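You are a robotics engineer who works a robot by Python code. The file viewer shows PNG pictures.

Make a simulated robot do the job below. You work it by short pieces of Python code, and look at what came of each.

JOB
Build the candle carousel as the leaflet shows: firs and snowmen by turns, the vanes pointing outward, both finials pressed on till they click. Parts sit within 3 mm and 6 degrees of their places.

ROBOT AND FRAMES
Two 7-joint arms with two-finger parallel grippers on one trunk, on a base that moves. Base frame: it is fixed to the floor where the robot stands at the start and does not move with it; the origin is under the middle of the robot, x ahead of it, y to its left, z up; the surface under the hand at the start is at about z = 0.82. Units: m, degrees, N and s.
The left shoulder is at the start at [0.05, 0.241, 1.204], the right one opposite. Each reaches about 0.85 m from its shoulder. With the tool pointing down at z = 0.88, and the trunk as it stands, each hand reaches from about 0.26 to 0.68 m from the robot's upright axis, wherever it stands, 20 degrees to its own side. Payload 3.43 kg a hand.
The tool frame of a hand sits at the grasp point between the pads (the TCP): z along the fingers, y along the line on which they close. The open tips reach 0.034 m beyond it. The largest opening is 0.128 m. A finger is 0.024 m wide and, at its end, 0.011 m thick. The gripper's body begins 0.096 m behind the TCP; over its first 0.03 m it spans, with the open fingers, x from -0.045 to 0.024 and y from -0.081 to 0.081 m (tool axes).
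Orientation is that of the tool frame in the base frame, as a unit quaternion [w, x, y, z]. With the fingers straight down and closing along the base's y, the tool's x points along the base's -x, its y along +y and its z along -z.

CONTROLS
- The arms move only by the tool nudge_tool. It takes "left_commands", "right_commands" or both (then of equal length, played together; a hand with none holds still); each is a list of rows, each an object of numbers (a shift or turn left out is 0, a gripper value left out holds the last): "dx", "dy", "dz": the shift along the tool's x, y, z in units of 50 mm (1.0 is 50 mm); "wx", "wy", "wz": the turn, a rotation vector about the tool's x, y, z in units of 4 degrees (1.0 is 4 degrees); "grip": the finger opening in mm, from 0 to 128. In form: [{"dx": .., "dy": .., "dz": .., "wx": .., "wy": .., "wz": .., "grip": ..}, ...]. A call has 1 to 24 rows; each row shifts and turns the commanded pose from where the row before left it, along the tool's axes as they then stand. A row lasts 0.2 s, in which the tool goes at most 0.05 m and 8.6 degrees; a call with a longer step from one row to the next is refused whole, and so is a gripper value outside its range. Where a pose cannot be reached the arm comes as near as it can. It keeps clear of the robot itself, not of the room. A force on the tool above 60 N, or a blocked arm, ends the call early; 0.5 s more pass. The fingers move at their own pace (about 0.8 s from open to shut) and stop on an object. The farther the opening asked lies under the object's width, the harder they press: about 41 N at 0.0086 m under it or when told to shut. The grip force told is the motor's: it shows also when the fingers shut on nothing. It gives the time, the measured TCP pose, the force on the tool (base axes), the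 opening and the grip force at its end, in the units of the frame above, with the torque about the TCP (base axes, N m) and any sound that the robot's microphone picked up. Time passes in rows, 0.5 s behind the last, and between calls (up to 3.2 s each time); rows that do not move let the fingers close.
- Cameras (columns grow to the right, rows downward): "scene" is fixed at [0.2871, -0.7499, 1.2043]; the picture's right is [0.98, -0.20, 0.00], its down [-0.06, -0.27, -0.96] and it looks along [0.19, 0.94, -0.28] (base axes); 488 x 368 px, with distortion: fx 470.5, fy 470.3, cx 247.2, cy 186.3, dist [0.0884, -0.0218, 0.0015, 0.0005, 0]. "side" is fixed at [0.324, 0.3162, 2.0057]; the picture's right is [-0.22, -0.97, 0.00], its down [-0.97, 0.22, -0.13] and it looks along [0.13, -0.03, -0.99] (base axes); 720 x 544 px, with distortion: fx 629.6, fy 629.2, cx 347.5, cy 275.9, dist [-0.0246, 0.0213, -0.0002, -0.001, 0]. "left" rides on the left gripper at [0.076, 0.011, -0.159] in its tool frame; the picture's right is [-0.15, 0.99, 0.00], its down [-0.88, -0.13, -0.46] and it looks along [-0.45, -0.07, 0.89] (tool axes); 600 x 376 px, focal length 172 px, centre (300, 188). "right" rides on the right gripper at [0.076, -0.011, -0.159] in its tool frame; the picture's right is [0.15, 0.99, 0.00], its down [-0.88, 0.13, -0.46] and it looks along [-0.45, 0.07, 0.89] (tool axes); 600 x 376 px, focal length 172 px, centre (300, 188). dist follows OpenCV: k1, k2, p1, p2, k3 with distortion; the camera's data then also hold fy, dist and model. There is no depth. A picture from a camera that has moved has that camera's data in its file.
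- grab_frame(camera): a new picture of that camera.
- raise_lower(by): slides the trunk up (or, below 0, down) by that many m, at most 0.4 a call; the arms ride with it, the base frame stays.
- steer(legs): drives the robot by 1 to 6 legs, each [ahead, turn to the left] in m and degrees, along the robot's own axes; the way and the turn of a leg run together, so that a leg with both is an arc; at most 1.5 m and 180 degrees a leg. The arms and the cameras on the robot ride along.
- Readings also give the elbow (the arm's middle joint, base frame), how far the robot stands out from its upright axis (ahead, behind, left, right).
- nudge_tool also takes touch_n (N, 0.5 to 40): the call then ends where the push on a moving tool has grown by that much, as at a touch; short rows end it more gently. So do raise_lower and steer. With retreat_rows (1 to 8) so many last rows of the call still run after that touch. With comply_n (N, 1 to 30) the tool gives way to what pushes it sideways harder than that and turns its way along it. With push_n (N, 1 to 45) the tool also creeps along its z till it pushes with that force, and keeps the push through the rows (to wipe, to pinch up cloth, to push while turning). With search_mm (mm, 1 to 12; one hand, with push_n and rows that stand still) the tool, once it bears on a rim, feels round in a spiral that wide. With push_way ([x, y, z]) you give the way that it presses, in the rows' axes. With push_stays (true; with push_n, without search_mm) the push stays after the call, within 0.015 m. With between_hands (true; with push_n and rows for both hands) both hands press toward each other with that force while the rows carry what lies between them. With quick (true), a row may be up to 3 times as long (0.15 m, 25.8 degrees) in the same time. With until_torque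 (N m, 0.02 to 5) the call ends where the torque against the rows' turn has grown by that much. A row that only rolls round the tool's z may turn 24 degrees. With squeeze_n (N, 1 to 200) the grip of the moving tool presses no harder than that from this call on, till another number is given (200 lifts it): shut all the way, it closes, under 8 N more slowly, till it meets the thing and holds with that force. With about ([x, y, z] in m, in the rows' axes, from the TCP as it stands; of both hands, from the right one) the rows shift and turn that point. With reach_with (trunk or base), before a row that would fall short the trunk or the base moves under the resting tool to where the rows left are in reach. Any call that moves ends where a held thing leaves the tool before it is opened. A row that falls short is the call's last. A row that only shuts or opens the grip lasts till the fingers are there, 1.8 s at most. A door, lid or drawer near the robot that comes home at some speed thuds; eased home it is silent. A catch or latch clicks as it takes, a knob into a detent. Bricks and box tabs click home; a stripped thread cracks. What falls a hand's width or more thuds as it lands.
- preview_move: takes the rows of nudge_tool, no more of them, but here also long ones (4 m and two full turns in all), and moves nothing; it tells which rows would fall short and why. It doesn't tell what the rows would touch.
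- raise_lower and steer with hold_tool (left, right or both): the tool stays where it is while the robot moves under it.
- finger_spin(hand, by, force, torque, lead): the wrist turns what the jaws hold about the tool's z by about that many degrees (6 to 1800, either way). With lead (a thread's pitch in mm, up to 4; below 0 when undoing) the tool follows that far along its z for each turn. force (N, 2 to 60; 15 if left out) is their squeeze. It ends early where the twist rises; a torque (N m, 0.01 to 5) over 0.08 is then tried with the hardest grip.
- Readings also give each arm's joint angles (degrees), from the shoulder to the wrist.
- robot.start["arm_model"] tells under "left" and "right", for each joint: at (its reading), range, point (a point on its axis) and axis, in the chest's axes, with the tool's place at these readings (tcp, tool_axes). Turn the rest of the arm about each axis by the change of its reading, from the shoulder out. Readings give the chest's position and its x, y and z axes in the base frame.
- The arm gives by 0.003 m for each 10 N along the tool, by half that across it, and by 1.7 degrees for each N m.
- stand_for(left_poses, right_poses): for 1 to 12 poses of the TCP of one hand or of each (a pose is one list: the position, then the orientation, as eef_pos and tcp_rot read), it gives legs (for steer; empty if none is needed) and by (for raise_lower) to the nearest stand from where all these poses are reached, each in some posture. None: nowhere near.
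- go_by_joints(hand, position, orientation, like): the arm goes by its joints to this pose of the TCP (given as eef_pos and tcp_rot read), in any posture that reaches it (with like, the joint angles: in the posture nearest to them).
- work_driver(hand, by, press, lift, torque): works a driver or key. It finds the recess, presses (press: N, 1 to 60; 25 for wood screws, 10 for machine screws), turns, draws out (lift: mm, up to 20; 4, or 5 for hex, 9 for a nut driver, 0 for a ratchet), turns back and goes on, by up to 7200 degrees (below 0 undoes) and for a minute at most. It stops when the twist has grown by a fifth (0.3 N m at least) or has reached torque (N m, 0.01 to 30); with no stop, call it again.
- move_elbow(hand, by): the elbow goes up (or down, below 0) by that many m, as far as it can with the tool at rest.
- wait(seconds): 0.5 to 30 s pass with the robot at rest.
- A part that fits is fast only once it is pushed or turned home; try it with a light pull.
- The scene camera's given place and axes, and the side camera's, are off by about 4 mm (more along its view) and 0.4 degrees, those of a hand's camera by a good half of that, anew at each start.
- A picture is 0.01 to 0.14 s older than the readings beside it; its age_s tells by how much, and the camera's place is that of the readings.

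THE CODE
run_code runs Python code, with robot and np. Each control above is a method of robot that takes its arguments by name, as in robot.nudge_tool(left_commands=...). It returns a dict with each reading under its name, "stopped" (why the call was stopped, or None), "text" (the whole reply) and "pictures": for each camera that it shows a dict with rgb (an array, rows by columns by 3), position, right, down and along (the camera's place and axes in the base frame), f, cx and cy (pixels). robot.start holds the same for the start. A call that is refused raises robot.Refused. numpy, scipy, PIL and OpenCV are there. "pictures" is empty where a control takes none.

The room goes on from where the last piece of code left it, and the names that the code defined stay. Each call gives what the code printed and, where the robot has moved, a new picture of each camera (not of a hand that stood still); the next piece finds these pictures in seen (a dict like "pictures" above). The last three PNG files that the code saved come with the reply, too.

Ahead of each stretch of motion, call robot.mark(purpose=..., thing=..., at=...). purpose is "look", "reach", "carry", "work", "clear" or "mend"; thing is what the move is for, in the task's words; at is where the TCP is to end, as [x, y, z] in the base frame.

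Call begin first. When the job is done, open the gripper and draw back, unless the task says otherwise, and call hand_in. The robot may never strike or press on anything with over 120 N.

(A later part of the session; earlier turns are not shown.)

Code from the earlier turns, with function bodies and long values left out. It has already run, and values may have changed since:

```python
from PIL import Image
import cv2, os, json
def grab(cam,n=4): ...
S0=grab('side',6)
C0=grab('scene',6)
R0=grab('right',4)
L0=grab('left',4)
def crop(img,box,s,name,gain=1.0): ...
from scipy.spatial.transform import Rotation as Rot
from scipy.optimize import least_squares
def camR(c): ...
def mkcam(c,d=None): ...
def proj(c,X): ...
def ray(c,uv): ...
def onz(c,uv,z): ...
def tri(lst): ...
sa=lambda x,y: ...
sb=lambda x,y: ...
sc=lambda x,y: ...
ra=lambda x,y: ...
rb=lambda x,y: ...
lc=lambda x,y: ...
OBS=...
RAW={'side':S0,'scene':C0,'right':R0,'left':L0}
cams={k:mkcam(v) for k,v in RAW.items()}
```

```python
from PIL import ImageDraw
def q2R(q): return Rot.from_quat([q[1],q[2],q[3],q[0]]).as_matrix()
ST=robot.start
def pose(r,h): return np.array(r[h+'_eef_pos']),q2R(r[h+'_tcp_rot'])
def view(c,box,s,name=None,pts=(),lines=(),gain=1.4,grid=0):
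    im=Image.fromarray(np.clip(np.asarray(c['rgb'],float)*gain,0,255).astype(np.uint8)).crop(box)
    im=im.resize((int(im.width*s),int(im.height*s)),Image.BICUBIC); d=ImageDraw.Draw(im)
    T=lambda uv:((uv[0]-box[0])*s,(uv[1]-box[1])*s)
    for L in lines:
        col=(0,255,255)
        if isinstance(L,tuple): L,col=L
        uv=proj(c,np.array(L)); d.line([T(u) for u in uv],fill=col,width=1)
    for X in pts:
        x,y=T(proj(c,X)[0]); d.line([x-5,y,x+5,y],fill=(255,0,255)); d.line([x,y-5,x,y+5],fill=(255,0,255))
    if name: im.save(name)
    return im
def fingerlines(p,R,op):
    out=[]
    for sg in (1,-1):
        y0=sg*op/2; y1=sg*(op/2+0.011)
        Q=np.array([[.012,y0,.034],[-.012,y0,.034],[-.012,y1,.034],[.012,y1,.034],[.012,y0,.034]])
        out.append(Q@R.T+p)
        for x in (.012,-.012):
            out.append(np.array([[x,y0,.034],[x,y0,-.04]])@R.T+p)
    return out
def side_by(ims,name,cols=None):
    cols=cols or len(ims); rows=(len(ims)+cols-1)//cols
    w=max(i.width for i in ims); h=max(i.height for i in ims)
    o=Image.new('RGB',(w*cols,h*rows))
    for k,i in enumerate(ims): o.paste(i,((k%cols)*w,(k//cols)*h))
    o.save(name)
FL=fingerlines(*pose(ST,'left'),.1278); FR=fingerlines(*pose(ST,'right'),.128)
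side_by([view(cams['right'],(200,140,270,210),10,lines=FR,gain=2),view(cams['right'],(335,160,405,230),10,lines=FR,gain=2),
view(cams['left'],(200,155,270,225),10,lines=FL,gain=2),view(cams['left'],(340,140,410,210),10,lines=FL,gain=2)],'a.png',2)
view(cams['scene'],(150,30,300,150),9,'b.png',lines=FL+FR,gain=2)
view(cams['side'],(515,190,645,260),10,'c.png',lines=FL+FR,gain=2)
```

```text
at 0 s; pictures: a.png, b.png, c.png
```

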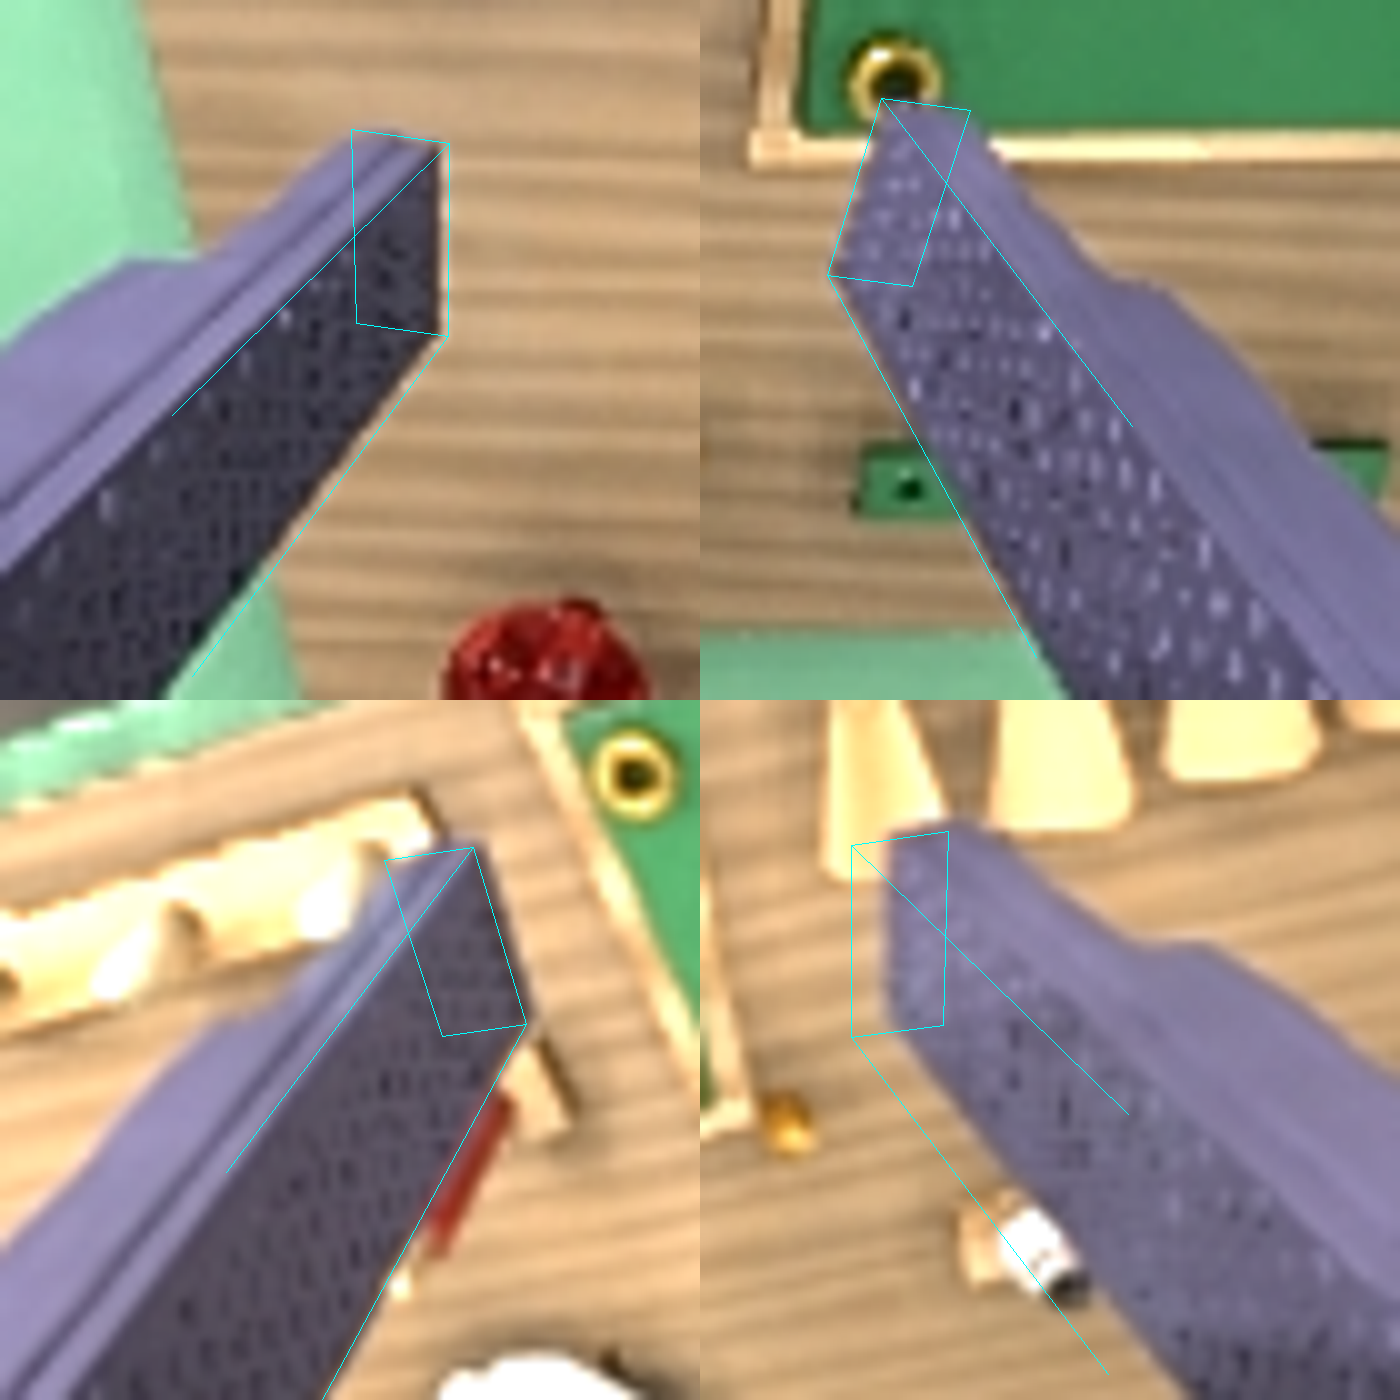

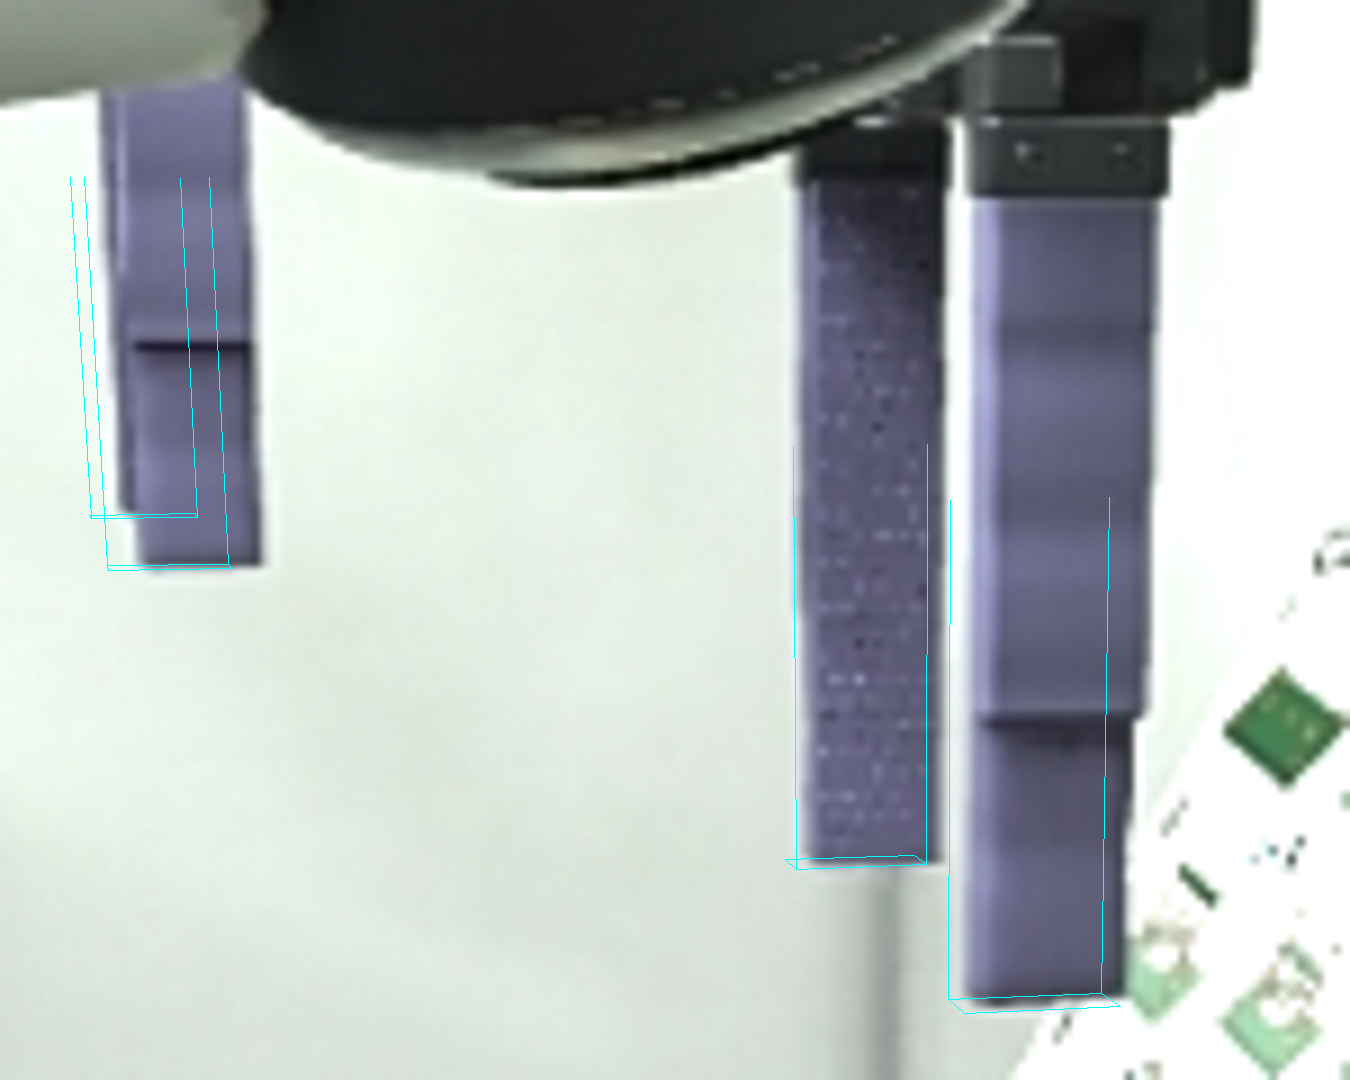

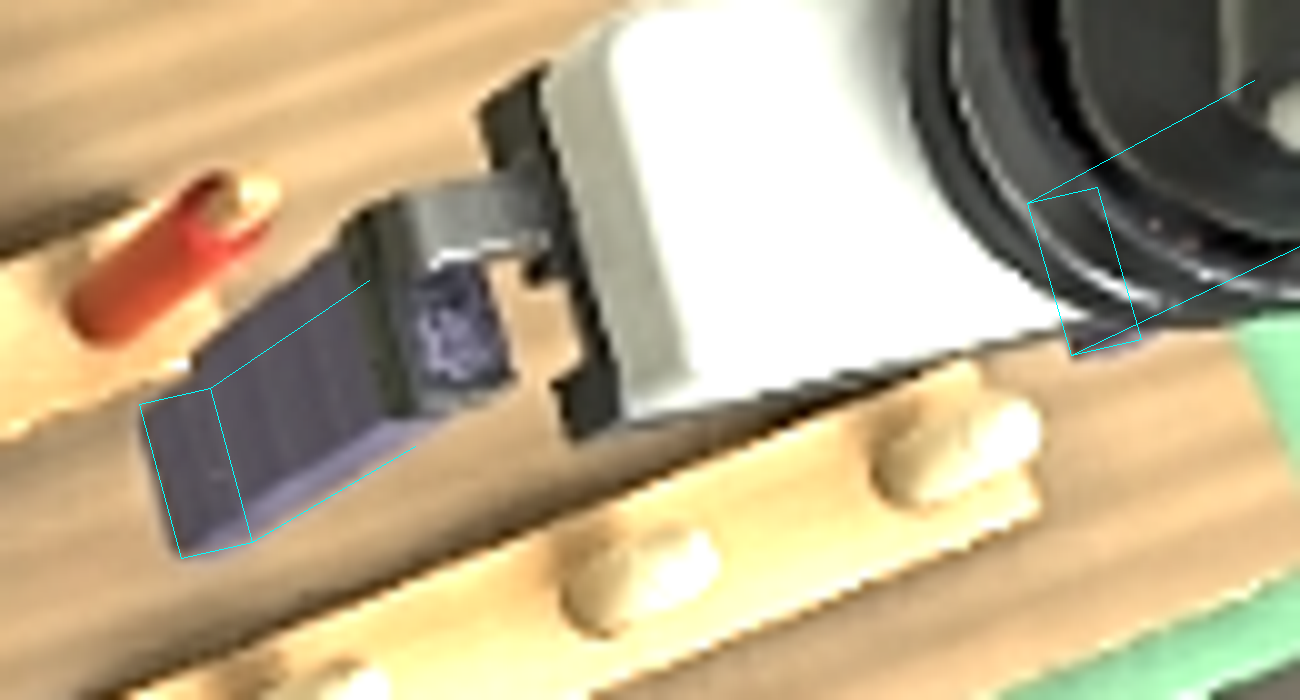

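```python
OBS['rsFR']=[sa(732,249),sc(1162,478),ra(530,683)]
OBS['rsFL']=[sa(646,285),sc(1094,431),ra(616,680)]
OBS['rsNL']=[sa(683,372),sc(982,447),ra(618,611)]
OBS['rsNR']=[sa(772,338),sc(1052,495),ra(528,613)]
for k in ('rs1','rs2','rs3','brdNR','fir1'): OBS.pop(k,None)
IMG={k:(k,RAW[k]) for k in RAW}   # image id -> (camera, raw)
pl,Rl=pose(ST,'left'); pr,Rr=pose(ST,'right')
TL=lambda v:pl+Rl@np.array(v); TR=lambda v:pr+Rr@np.array(v)
KNOWN=[('right',TR([.012,-.064,.034]),(200+44.1,140+14.8),.5),('right',TR([-.012,-.064,.034]),(244.1,173.2),.5),
('right',TR([.012,.064,.034]),(353.5,170.1),.5),('right',TR([-.012,.064,.034]),(348.3,187.3),.5),
('left',TL([.012,-.0639,.034]),(247.8,169.5),.5),('left',TL([-.012,-.0639,.034]),(253.3,187.1),.5),
('left',TL([.012,.0639,.034]),(358.8,153.5),.5),('left',TL([-.012,.0639,.034]),(358.6,172.2),.5),
('scene',TR([.012,.064,.034]),(150+810/9,30+862/9),.5),('scene',TR([-.012,.064,.034]),(150+942/9,30+860/9),.5),
('scene',TR([.012,-.075,.034]),(150+980/9,30+999/9),.6),('scene',TR([-.012,-.075,.034]),(150+1130/9,30+995/9),.6),
('scene',TL([.012,-.075,.034]),(150+142/9,30+568/9),.6),('scene',TL([-.012,-.075,.034]),(150+262/9,30+565/9),.6),
('side',TR([-.012,.075,.034]),(515+13.5,190+40.3),.6),('side',TR([.012,.075,.034]),(515+18.1,190+56.2),.6),
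('side',TR([.012,-.064,.034]),(515+107.4,190+36.1),.6)]
CN=['side','scene','right','left']
DC={k:np.zeros(6) for k in CN}
SIG={'side':[.004,.004,.007]+[np.radians(.35)]*3,'scene':[.004,.004,.007]+[np.radians(.35)]*3,'right':[.0022]*3+[np.radians(.25)]*3,'left':[.0022]*3+[np.radians(.25)]*3}
PT={}
def bundle(verbose=True):
    names=list(OBS)
    cs={i:mkcam(r,DC[c]) for i,(c,r) in IMG.items()}
    X0=np.array([tri([(cs[o[0]],o[1]) for o in OBS[n]]) for n in names])
    x0=np.concatenate([np.concatenate([DC[c] for c in CN]),X0.ravel()])
    def res(x):
        D={c:x[6*i:6*i+6] for i,c in enumerate(CN)}; X=x[24:].reshape(-1,3)
        cs={i:mkcam(r,D[c]) for i,(c,r) in IMG.items()}
        out=[D[c]/SIG[c] for c in CN]
        for n,Xp in zip(names,X):
            for o in OBS[n]: out.append((proj(cs[o[0]],Xp)[0]-o[1])/(o[2] if len(o)>2 else .3))
        for i,Xk,uv,s in KNOWN: out.append((proj(cs[i],Xk)[0]-uv)/s)
        return np.concatenate(out)
    s=least_squares(res,x0,loss='soft_l1',f_scale=2,x_scale=1e-3)
    for i,c in enumerate(CN): DC[c]=s.x[6*i:6*i+6]
    for n,Xp in zip(names,s.x[24:].reshape(-1,3)): PT[n]=Xp
    for i,(c,r) in IMG.items(): cams[i]=mkcam(r,DC[c])
    cov=np.linalg.inv(s.jac.T@s.jac); sd=np.sqrt(np.diag(cov))
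    if verbose:
        for c in CN: print(c,DC[c][:3]*1000,np.degrees(DC[c][3:]))
        for j,n in enumerate(names): print(n,PT[n],(sd[24+3*j:27+3*j]*1000).round(1),[(o[0],tuple((proj(cams[o[0]],PT[n])[0]-o[1]).round(1).tolist())) for o in OBS[n]])
        print([(i,tuple((proj(cams[i],Xk)[0]-uv).round(1).tolist())) for i,Xk,uv,s in KNOWN])
bundle()
```

```text
side [-0.345  -0.7906 -2.0676] [-0.063   0.0062 -0.1158]
scene [  0.1812   0.6691 -16.6876] [-0.2552 -0.2341  0.0087]
right [ 0.5088 -0.0301 -0.097 ] [-0.0043  0.0829  0.0012]
left [-0.919  -1.1263  3.281 ] [-0.5278 -0.4709  0.2392]
bush [0.4259 0.1688 0.8651] [0.8 0.8 1.3] [('side', (0.0, 0.2)), ('scene', (0.1, 0.2)), ('right', (0.3, -0.0)), ('left', (-0.1, 0.3))]
sockR [0.4361 0.1055 0.8612] [0.7 0.8 1.2] [('side', (-0.1, 0.0)), ('scene', (0.0, 0.0)), ('right', (0.1, -0.1)), ('left', (-0.1, 0.2))]
sockL [0.4159 0.232  0.8607] [0.8 1.  1.4] [('side', (-0.0, 0.1)), ('scene', (0.2, -0.1)), ('right', (-0.1, -0.2)), ('left', (0.0, 0.1))]
cupFR [0.4942 0.0887 0.8564] [0.8 0.8 1.3] [('side', (0.0, 0.2)), ('scene', (0.1, -0.0)), ('right', (-0.0, 0.3)), ('left', (-0.0, -0.2))]
cupFL [0.4663 0.2666 0.8563] [0.9 1.1 1.5] [('side', (-0.1, 0.1)), ('scene', (0.1, -0.0)), ('right', (-0.0, -0.1)), ('left', (-0.1, 0.2))]
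cupNL [0.3576 0.2487 0.8579] [0.8 1.  1.4] [('side', (0.0, -0.2)), ('scene', (0.1, 0.0)), ('right', (0.0, -0.2)), ('left', (0.1, -0.0))]
cupNR [0.3857 0.0712 0.8574] [0.7 0.8 1.2] [('scene', (0.2, 0.0)), ('right', (0.1, -0.2)), ('left', (-0.0, 0.1))]
beamL [0.6012 0.2612 0.8442] [1.2 1.2 1.8] [('side', (-0.0, 0.1)), ('scene', (0.2, -0.1)), ('left', (-0.1, -0.1))]
beamM [0.6121 0.198  0.844 ] [1.1 1.  1.7] [('side', (-0.1, -0.0)), ('scene', (0.1, -0.1)), ('left', (-0.1, -0.3))]
beamR [0.6224 0.135  0.8434] [1.1 0.9 1.6] [('side', (-0.1, -0.1)), ('scene', (0.1, -0.1)), ('right', (0.0, -0.2)), ('left', (-0.2, -0.2))]
shaft [ 0.6298 -0.0218  0.9738] [0.9 0.7 1. ] [('side', (0.0, -0.0)), ('scene', (-0.0, 0.0))]
pilL [ 0.4888 -0.0026  0.9409] [0.6 0.6 0.9] [('side', (0.2, -0.2)), ('scene', (-0.0, 0.1)), ('right', (0.5, -0.0))]
pilR [ 0.4993 -0.0669  0.9407] [0.6 0.7 0.9] [('side', (0.3, -0.2)), ('scene', (-0.3, 0.2)), ('right', (0.4, 0.3))]
rsFL [0.6483 0.0034 0.8657] [1.1 0.8 1.4] [('side', (-0.0, -0.1)), ('scene', (-0.5, 0.2)), ('right', (-0.3, 0.8))]
snow1 [0.5435 0.3853 0.8745] [1.2 1.5 1.7] [('side', (0.0, -0.2)), ('scene', (-0.2, 0.0)), ('right', (0.1, -0.1))]
snow2 [0.5226 0.5128 0.8756] [1.3 1.9 2. ] [('side', (0.0, -0.2)), ('scene', (-0.3, 0.1)), ('right', (0.1, 0.1))]
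fir2 [0.5122 0.5777 0.8791] [1.6 2.9 2.4] [('scene', (-0.3, 0.1)), ('right', (-0.1, -0.2)), ('left', (0.1, 0.6))]
brdFL [0.6059 0.651  0.8312] [1.7 2.6 2.5] [('side', (0.1, 0.2)), ('right', (-0.3, 0.5)), ('left', (0.3, -0.1))]
frNR [0.3615 0.037  0.837 ] [0.8 0.9 1.3] [('scene', (-0.0, 0.1)), ('right', (0.1, -0.2)), ('left', (-0.0, 0.4))]
frNL [0.3232 0.2738 0.8374] [0.9 1.1 1.5] [('side', (-0.1, -0.0)), ('scene', (0.1, -0.1)), ('right', (-0.0, 0.1)), ('left', (-0.2, -0.5))]
frFR [0.5292 0.0631 0.8366] [1.  0.8 2.2] [('side', (-0.2, 0.0)), ('right', (-0.1, -0.2)), ('left', (-0.3, 0.3))]
rsFR [ 0.6557 -0.0406  0.8654] [1.1 0.8 1.4] [('side', (0.0, 0.3)), ('scene', (0.1, 0.1)), ('right', (0.0, 0.5))]
rsNL [ 0.603  -0.003   0.8659] [0.9 0.8 1.3] [('side', (0.0, 0.1)), ('scene', (0.1, -0.0)), ('right', (0.0, -0.0))]
rsNR [ 0.6105 -0.0481  0.8659] [1.  0.8 1.3] [('side', (-0.0, -0.2)), ('scene', (-0.1, 0.0)), ('right', (-0.0, -0.1))]
[('right', (0.1, -0.4)), ('right', (0.1, 0.4)), ('right', (-1.0, -0.3)), ('right', (-1.3, 0.2)), ('left', (0.9, -0.4)), ('left', (0.9, -0.1)), ('left', (-0.4, -0.5)), ('left', (-0.2, 0.4)), ('scene', (0.5, -0.5)), ('scene', (-0.0, -0.7)), ('scene', (-0.2, 0.1)), ('scene', (0.0, -0.2)), ('scene', (-0.2, -0.4)), ('scene', (-0.2, -0.2)), ('side', (0.3, 0.4)), ('side', (-0.2, -0.1)), ('side', (-0.5, -0.0))]
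at 0 s; pictures: none, as the robot has not moved
```

```python
from scipy.ndimage import map_coordinates
def rect(c,O,a,b,ra,rb,s=12,gain=1.4,tick=5,label=None,gamma=1.0):
    # plane O + u*a + v*b ; ra,rb in mm ; s px per mm ; v is up
    u=np.arange(ra[0],ra[1],1/s)+.5/s; v=np.arange(rb[1],rb[0],-1/s)-.5/s
    U,V=np.meshgrid(u,v); X=np.array(O)+U.reshape(-1,1)*1e-3*np.array(a)+V.reshape(-1,1)*1e-3*np.array(b)
    uv=proj(c,X).astype(np.float32)
    im=cv2.remap(np.asarray(c['rgb'],np.float32),(uv[:,0]-.5).reshape(U.shape),(uv[:,1]-.5).reshape(U.shape),cv2.INTER_CUBIC)
    im=Image.fromarray((np.clip(im*gain/255,0,1)**gamma*255).astype(np.uint8)); d=ImageDraw.Draw(im)
    for t in range(int(np.ceil(ra[0]/tick)*tick),int(ra[1])+1,tick):
        x=(t-ra[0])*s; d.line([x,im.height-8,x,im.height],fill=(0,255,255)); d.line([x,0,x,8],fill=(0,255,255))
        if t%(2*tick)==0: d.text((x-6,im.height-20),str(t),fill=(0,255,255))
    for t in range(int(np.ceil(rb[0]/tick)*tick),int(rb[1])+1,tick):
        y=(rb[1]-t)*s; d.line([0,y,8,y],fill=(0,255,255)); d.line([im.width-8,y,im.width,y],fill=(0,255,255))
        if t%(2*tick)==0: d.text((10,y-5),str(t),fill=(0,255,255))
    for tu in range(int(np.ceil(ra[0]/tick)*tick),int(ra[1])+1,tick):
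        for tv in range(int(np.ceil(rb[0]/tick)*tick),int(rb[1])+1,tick):
            x=(tu-ra[0])*s;y=(rb[1]-tv)*s
            k=3 if tu==0 else 1
            d.line([x-k,y,x+k,y],fill=(0,255,255)); d.line([x,y-k,x,y+k],fill=(0,255,255))
    if label: d.text((30,12),label,fill=(255,255,0))
    return im
def elev(c,xy,w,z0,z1,s=8,**k):
    d=np.array([xy[0],xy[1],0])-c['p']; d[2]=0; d/=np.linalg.norm(d); a=np.array([d[1],-d[0],0])
    return rect(c,[xy[0],xy[1],0],a,[0,0,1],(-w,w),(z0,z1),s,**k)
def plan(c,X,w,s=8,**k):
    return rect(c,X,[0,-1,0],[1,0,0],(-w,w),(-w,w),s,**k)   # up=+x, right=-y
rot_c=np.mean([PT[k] for k in('rsFL','rsFR','rsNL','rsNR')],0); print(rot_c)
sc_=cams['scene']
hub0=tri([(cams['side'],sa(991,195)[1]),(sc_,sc(1330,590)[1])]); print(hub0)
side_by([elev(sc_,rot_c,55,810,985,6),elev(sc_,PT['pilR'],35,810,985,6),elev(sc_,hub0,40,810,985,6)],'a.png')
fin1=tri([(cams['side'],sa(533,376)[1]),(sc_,sc(962,420)[1]),(cams['right'],ra(726,638)[1])]);fin2=tri([(cams['side'],sa(84,752)[1]),(sc_,sc(528,252)[1]),(cams['right'],ra(1280,482)[1])])
print(fin1,fin2)
side_by([elev(sc_,PT['bush'],22,820,885,10),elev(sc_,PT['sockR'],22,820,885,10),elev(sc_,PT['cupNR'],22,820,885,10),elev(sc_,PT['snow1'],22,820,885,10),elev(sc_,fin1,22,820,885,10),elev(sc_,fin2,22,820,885,10)],'b.png',3)
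```

```text
[ 0.6294 -0.0221  0.8657]
[ 0.651  -0.1612  0.8809]
[0.6212 0.0615 0.8488] [0.4923 0.3096 0.8482]
at 0 s; pictures: a.png, b.png
```

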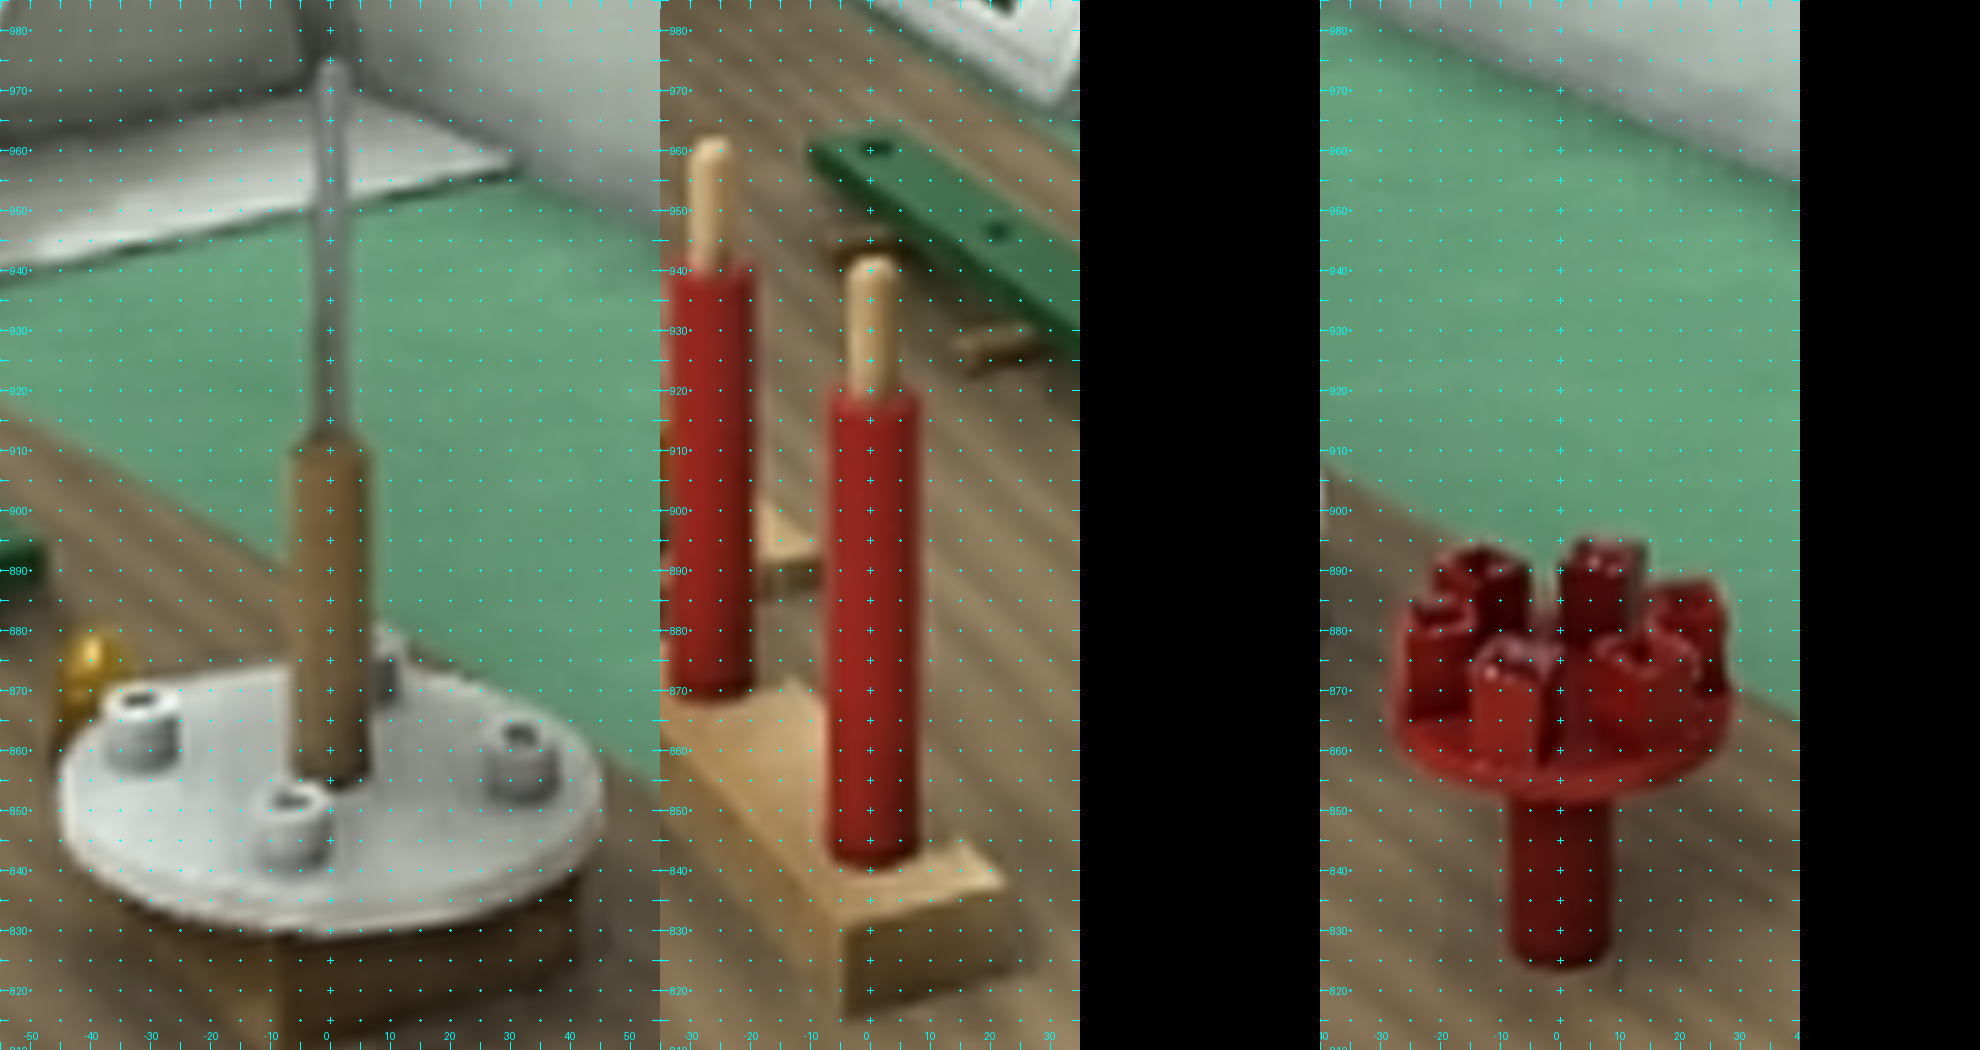

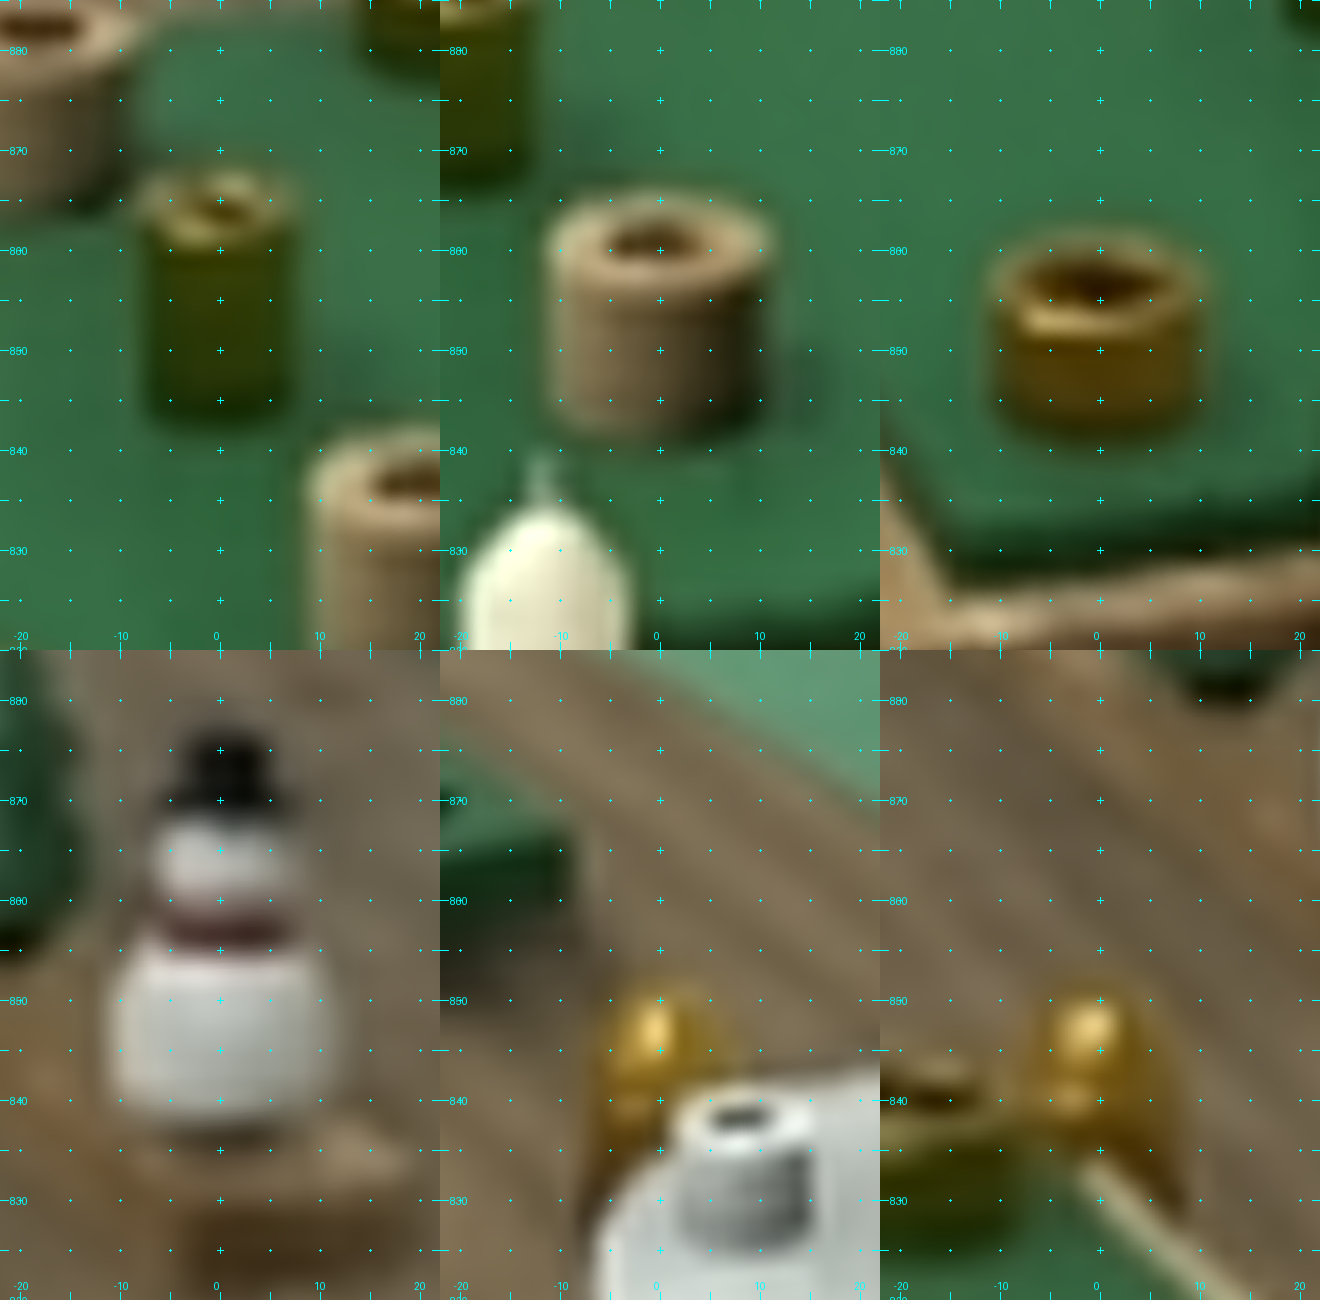

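```python
sd_=cams['side']
cand=[tri([(sd_,sa(*a)[1]),(sc_,sc(*b)[1])]) for a,b in [((830,770),(459,446)),((962,718),(522,517)),((1093,664),(600,607)),((1223,611),(687,708))]]
print(np.array(cand))
fir1=(PT['snow1']+PT['snow2'])/2
side_by([elev(sc_,cand[3],22,815,905,10),elev(sc_,cand[0],22,815,905,10),elev(sc_,fir1,22,815,905,10,gain=2),elev(sc_,PT['fir2'],22,815,905,10,gain=2)],'a.png')
UK=np.array([np.cos(np.radians(9.0)),np.sin(np.radians(9.0)),0]); VK=np.array([-UK[1],UK[0],0]); EZ=np.array([0,0,1.])
v0=tri([(sd_,sb(997,758)[1]),(sc_,sc(210,243)[1]),(cams['left'],lc(750,301)[1]),(cams['right'],rb(527,205)[1])]); print(v0)
side_by([rect(sc_,[v0[0],v0[1],0],UK,EZ,(-20,100),(815,885),10,gain=1.8),rect(cams['right'],[v0[0],v0[1],0],UK,EZ,(-20,100),(815,885),10,gain=1.8)],'b.png',1)
side_by([rect(cams[k],v0,-VK,UK,(-70,30),(-20,100),6,gain=1.4) for k in('side','left','right')]+[plan(cams[k],[hub0[0],hub0[1],.884],40,7.5,gain=2.5) for k in('side','right','scene')],'c.png',3)
```

```text
[[ 0.4047 -0.0159  0.8877]
 [ 0.4145 -0.08    0.8888]
 [ 0.4254 -0.145   0.888 ]
 [ 0.4355 -0.2092  0.8887]]
[0.3384 0.327  0.8563]
at 0 s; pictures: a.png, b.png, c.png
```

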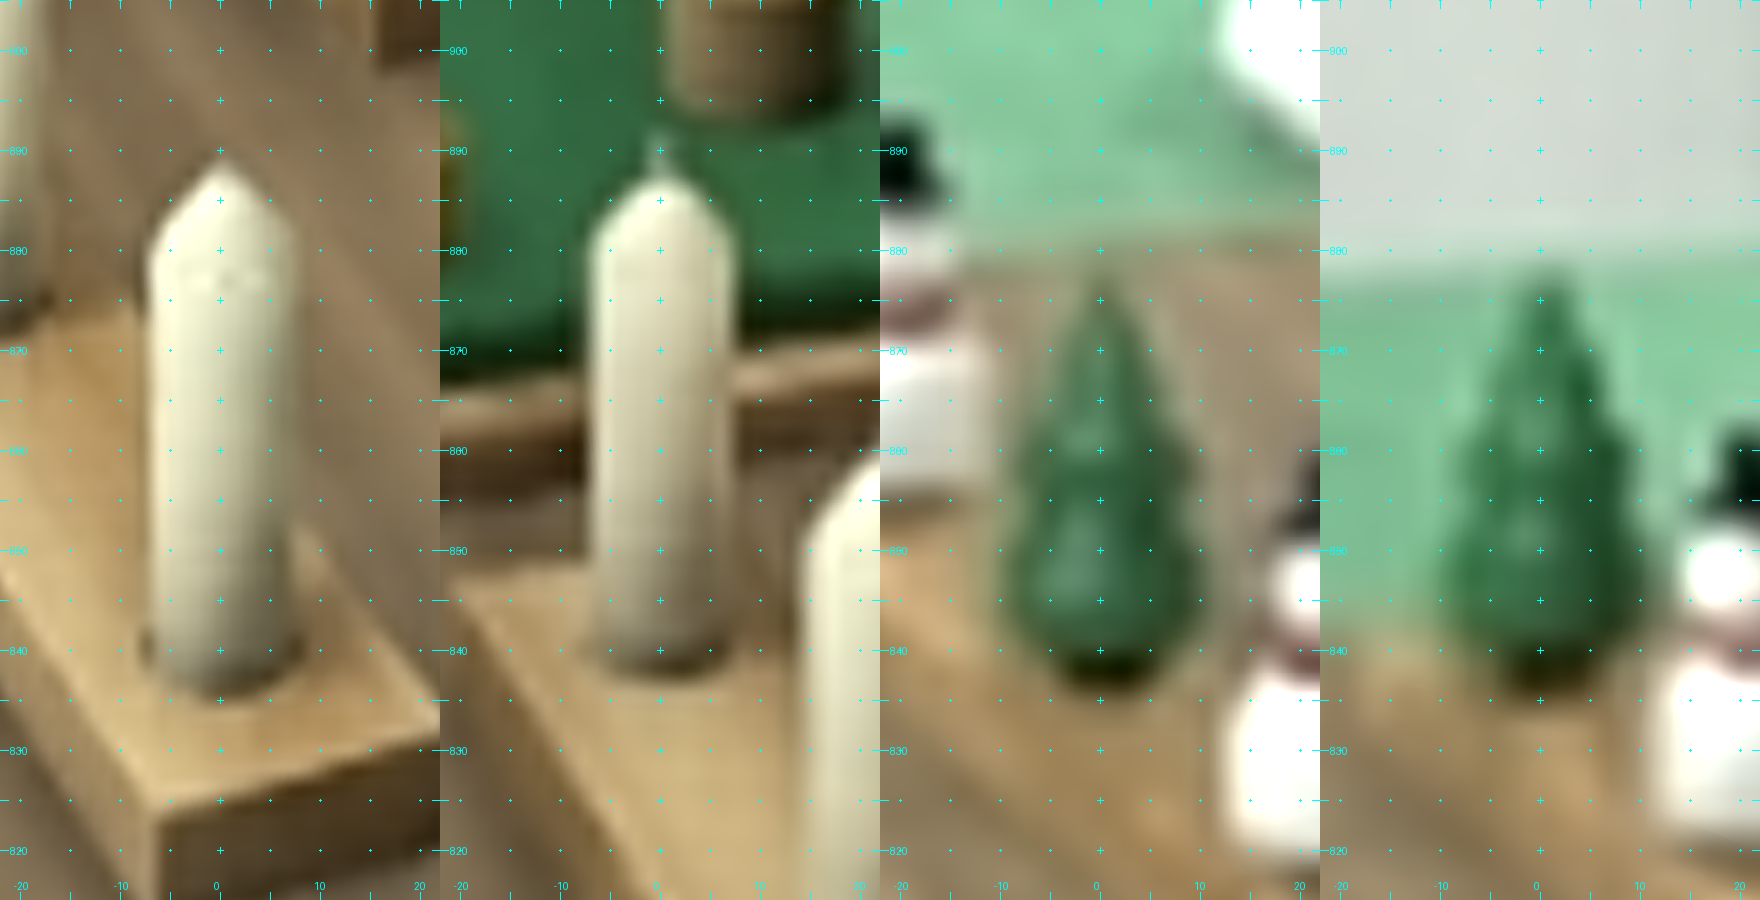

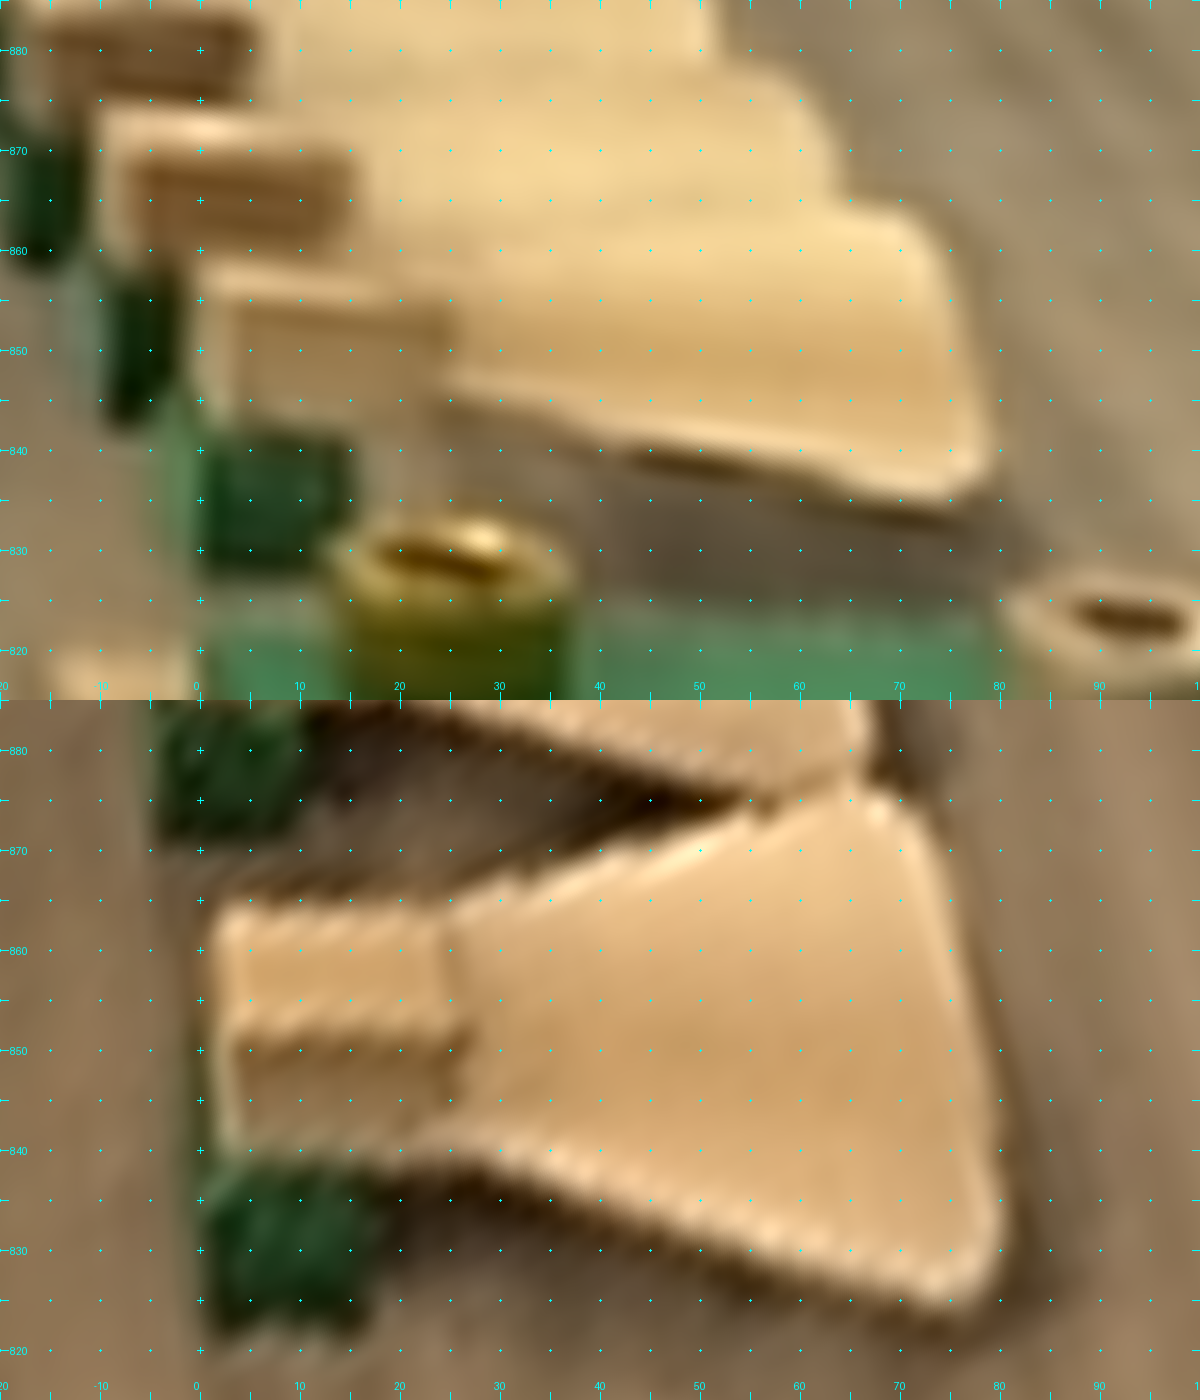

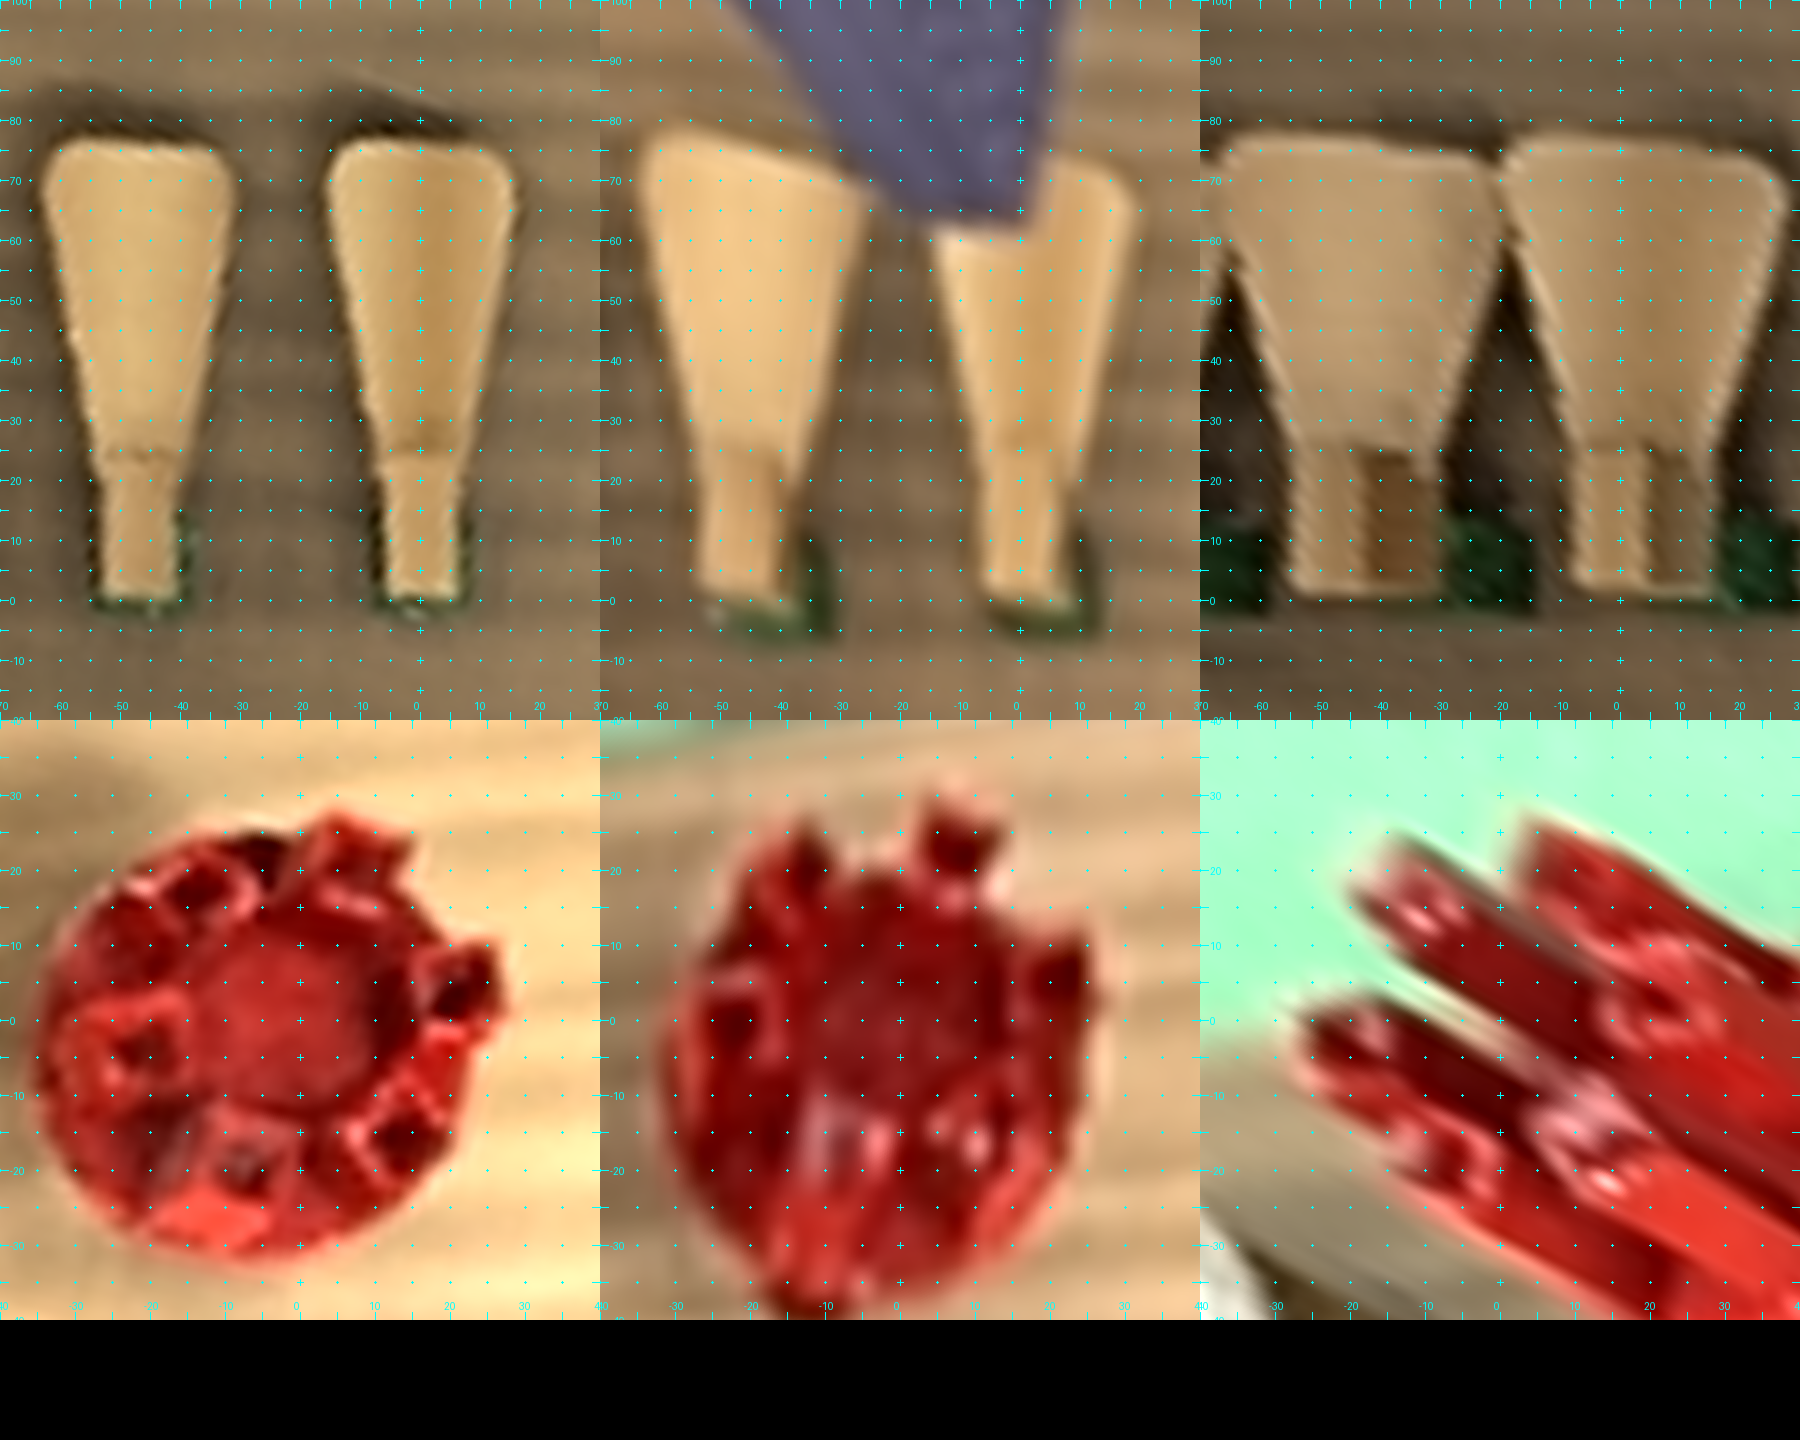

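```python
RD=np.diag([-1.,1,-1])
def Rz(a): return Rot.from_euler('z',a,degrees=True).as_matrix()
def Rpsi(a): return Rz(a)@RD
def R2q(R):
    q=Rot.from_matrix(R).as_quat(); return [float(q[3]),float(q[0]),float(q[1]),float(q[2])]
def P7(p,psi): return [float(x) for x in p]+R2q(Rpsi(psi))
print('table edge',onz(sd_,[(111,470),(530,303),(660,257)],.82))
print('wheels',onz(sd_,[(430,415),(545,390)],.15),onz(sd_,[(430,415),(545,390)],.25))
print('trunk',[onz(sd_,[(560,418)],z) for z in (.8,.9,1.0)])
for uv in [(68,200),(55,130),(66,70),(35,330)]:
    d=ray(sc_,uv)[0]; print(uv, sc_['p']+d*(0-sc_['p'][1])/d[1])
right=[P7([.6294,-.022,.92],9),P7([.6294,-.022,1.0],9),P7([.651,-.161,.90],9),P7([.426,.169,.94],9),P7([.426,.169,1.07],9),P7([.416,.232,.95],9),P7([.621,.0615,.868],9),P7([.4355,-.209,.9],9),P7([.466,.267,.91],9),P7([.3576,.2487,.91],9)]
left=[P7([.512,.578,.875],9),P7([.612,.198,.868],9),P7([.34,.33,.88],9),P7([.30,.565,.88],9),P7([.426,.169,1.07],9),P7([.426,.169,.92],9)]
r=robot.stand_for(left_poses=left,right_poses=right); print(r['text'])
r=robot.stand_for(left_poses=left,right_poses=right[:-2]); print(r['text'])
view(cams['left'],(100,0,480,160),4,'a.png',gain=2.2)
view(cams['scene'],(0,50,260,368),4,'b.png',gain=2.2)
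view(cams['side'],(330,280,720,544),4,'c.png',gain=2)
```

```text
table edge [[ 0.2196  0.7847  0.82  ]
 [ 0.3475 -0.0443  0.82  ]
 [ 0.3777 -0.312   0.82  ]]
wheels [[ 0.1096  0.1191  0.15  ]
 [ 0.1043 -0.2256  0.15  ]] [[ 0.1212  0.1297  0.25  ]
 [ 0.1161 -0.1964  0.25  ]]
trunk [array([ 0.1245, -0.0502,  0.8   ]), array([ 0.1411, -0.0199,  0.9   ]), array([0.1577, 0.0105, 1.    ])]
(68, 200) [0.1432 0.     0.9717]
(55, 130) [0.1365 0.     1.0846]
(66, 70) [0.1621 0.     1.1732]
(35, 330) [0.0704 0.     0.7464]
legs: None
by: None
legs: [[0.0, 45.0], [0.1061, 0.0], [0.0, -30.0]]
by: -0.1
at 0 s; pictures: scene, side, a.png, b.png, c.png
```

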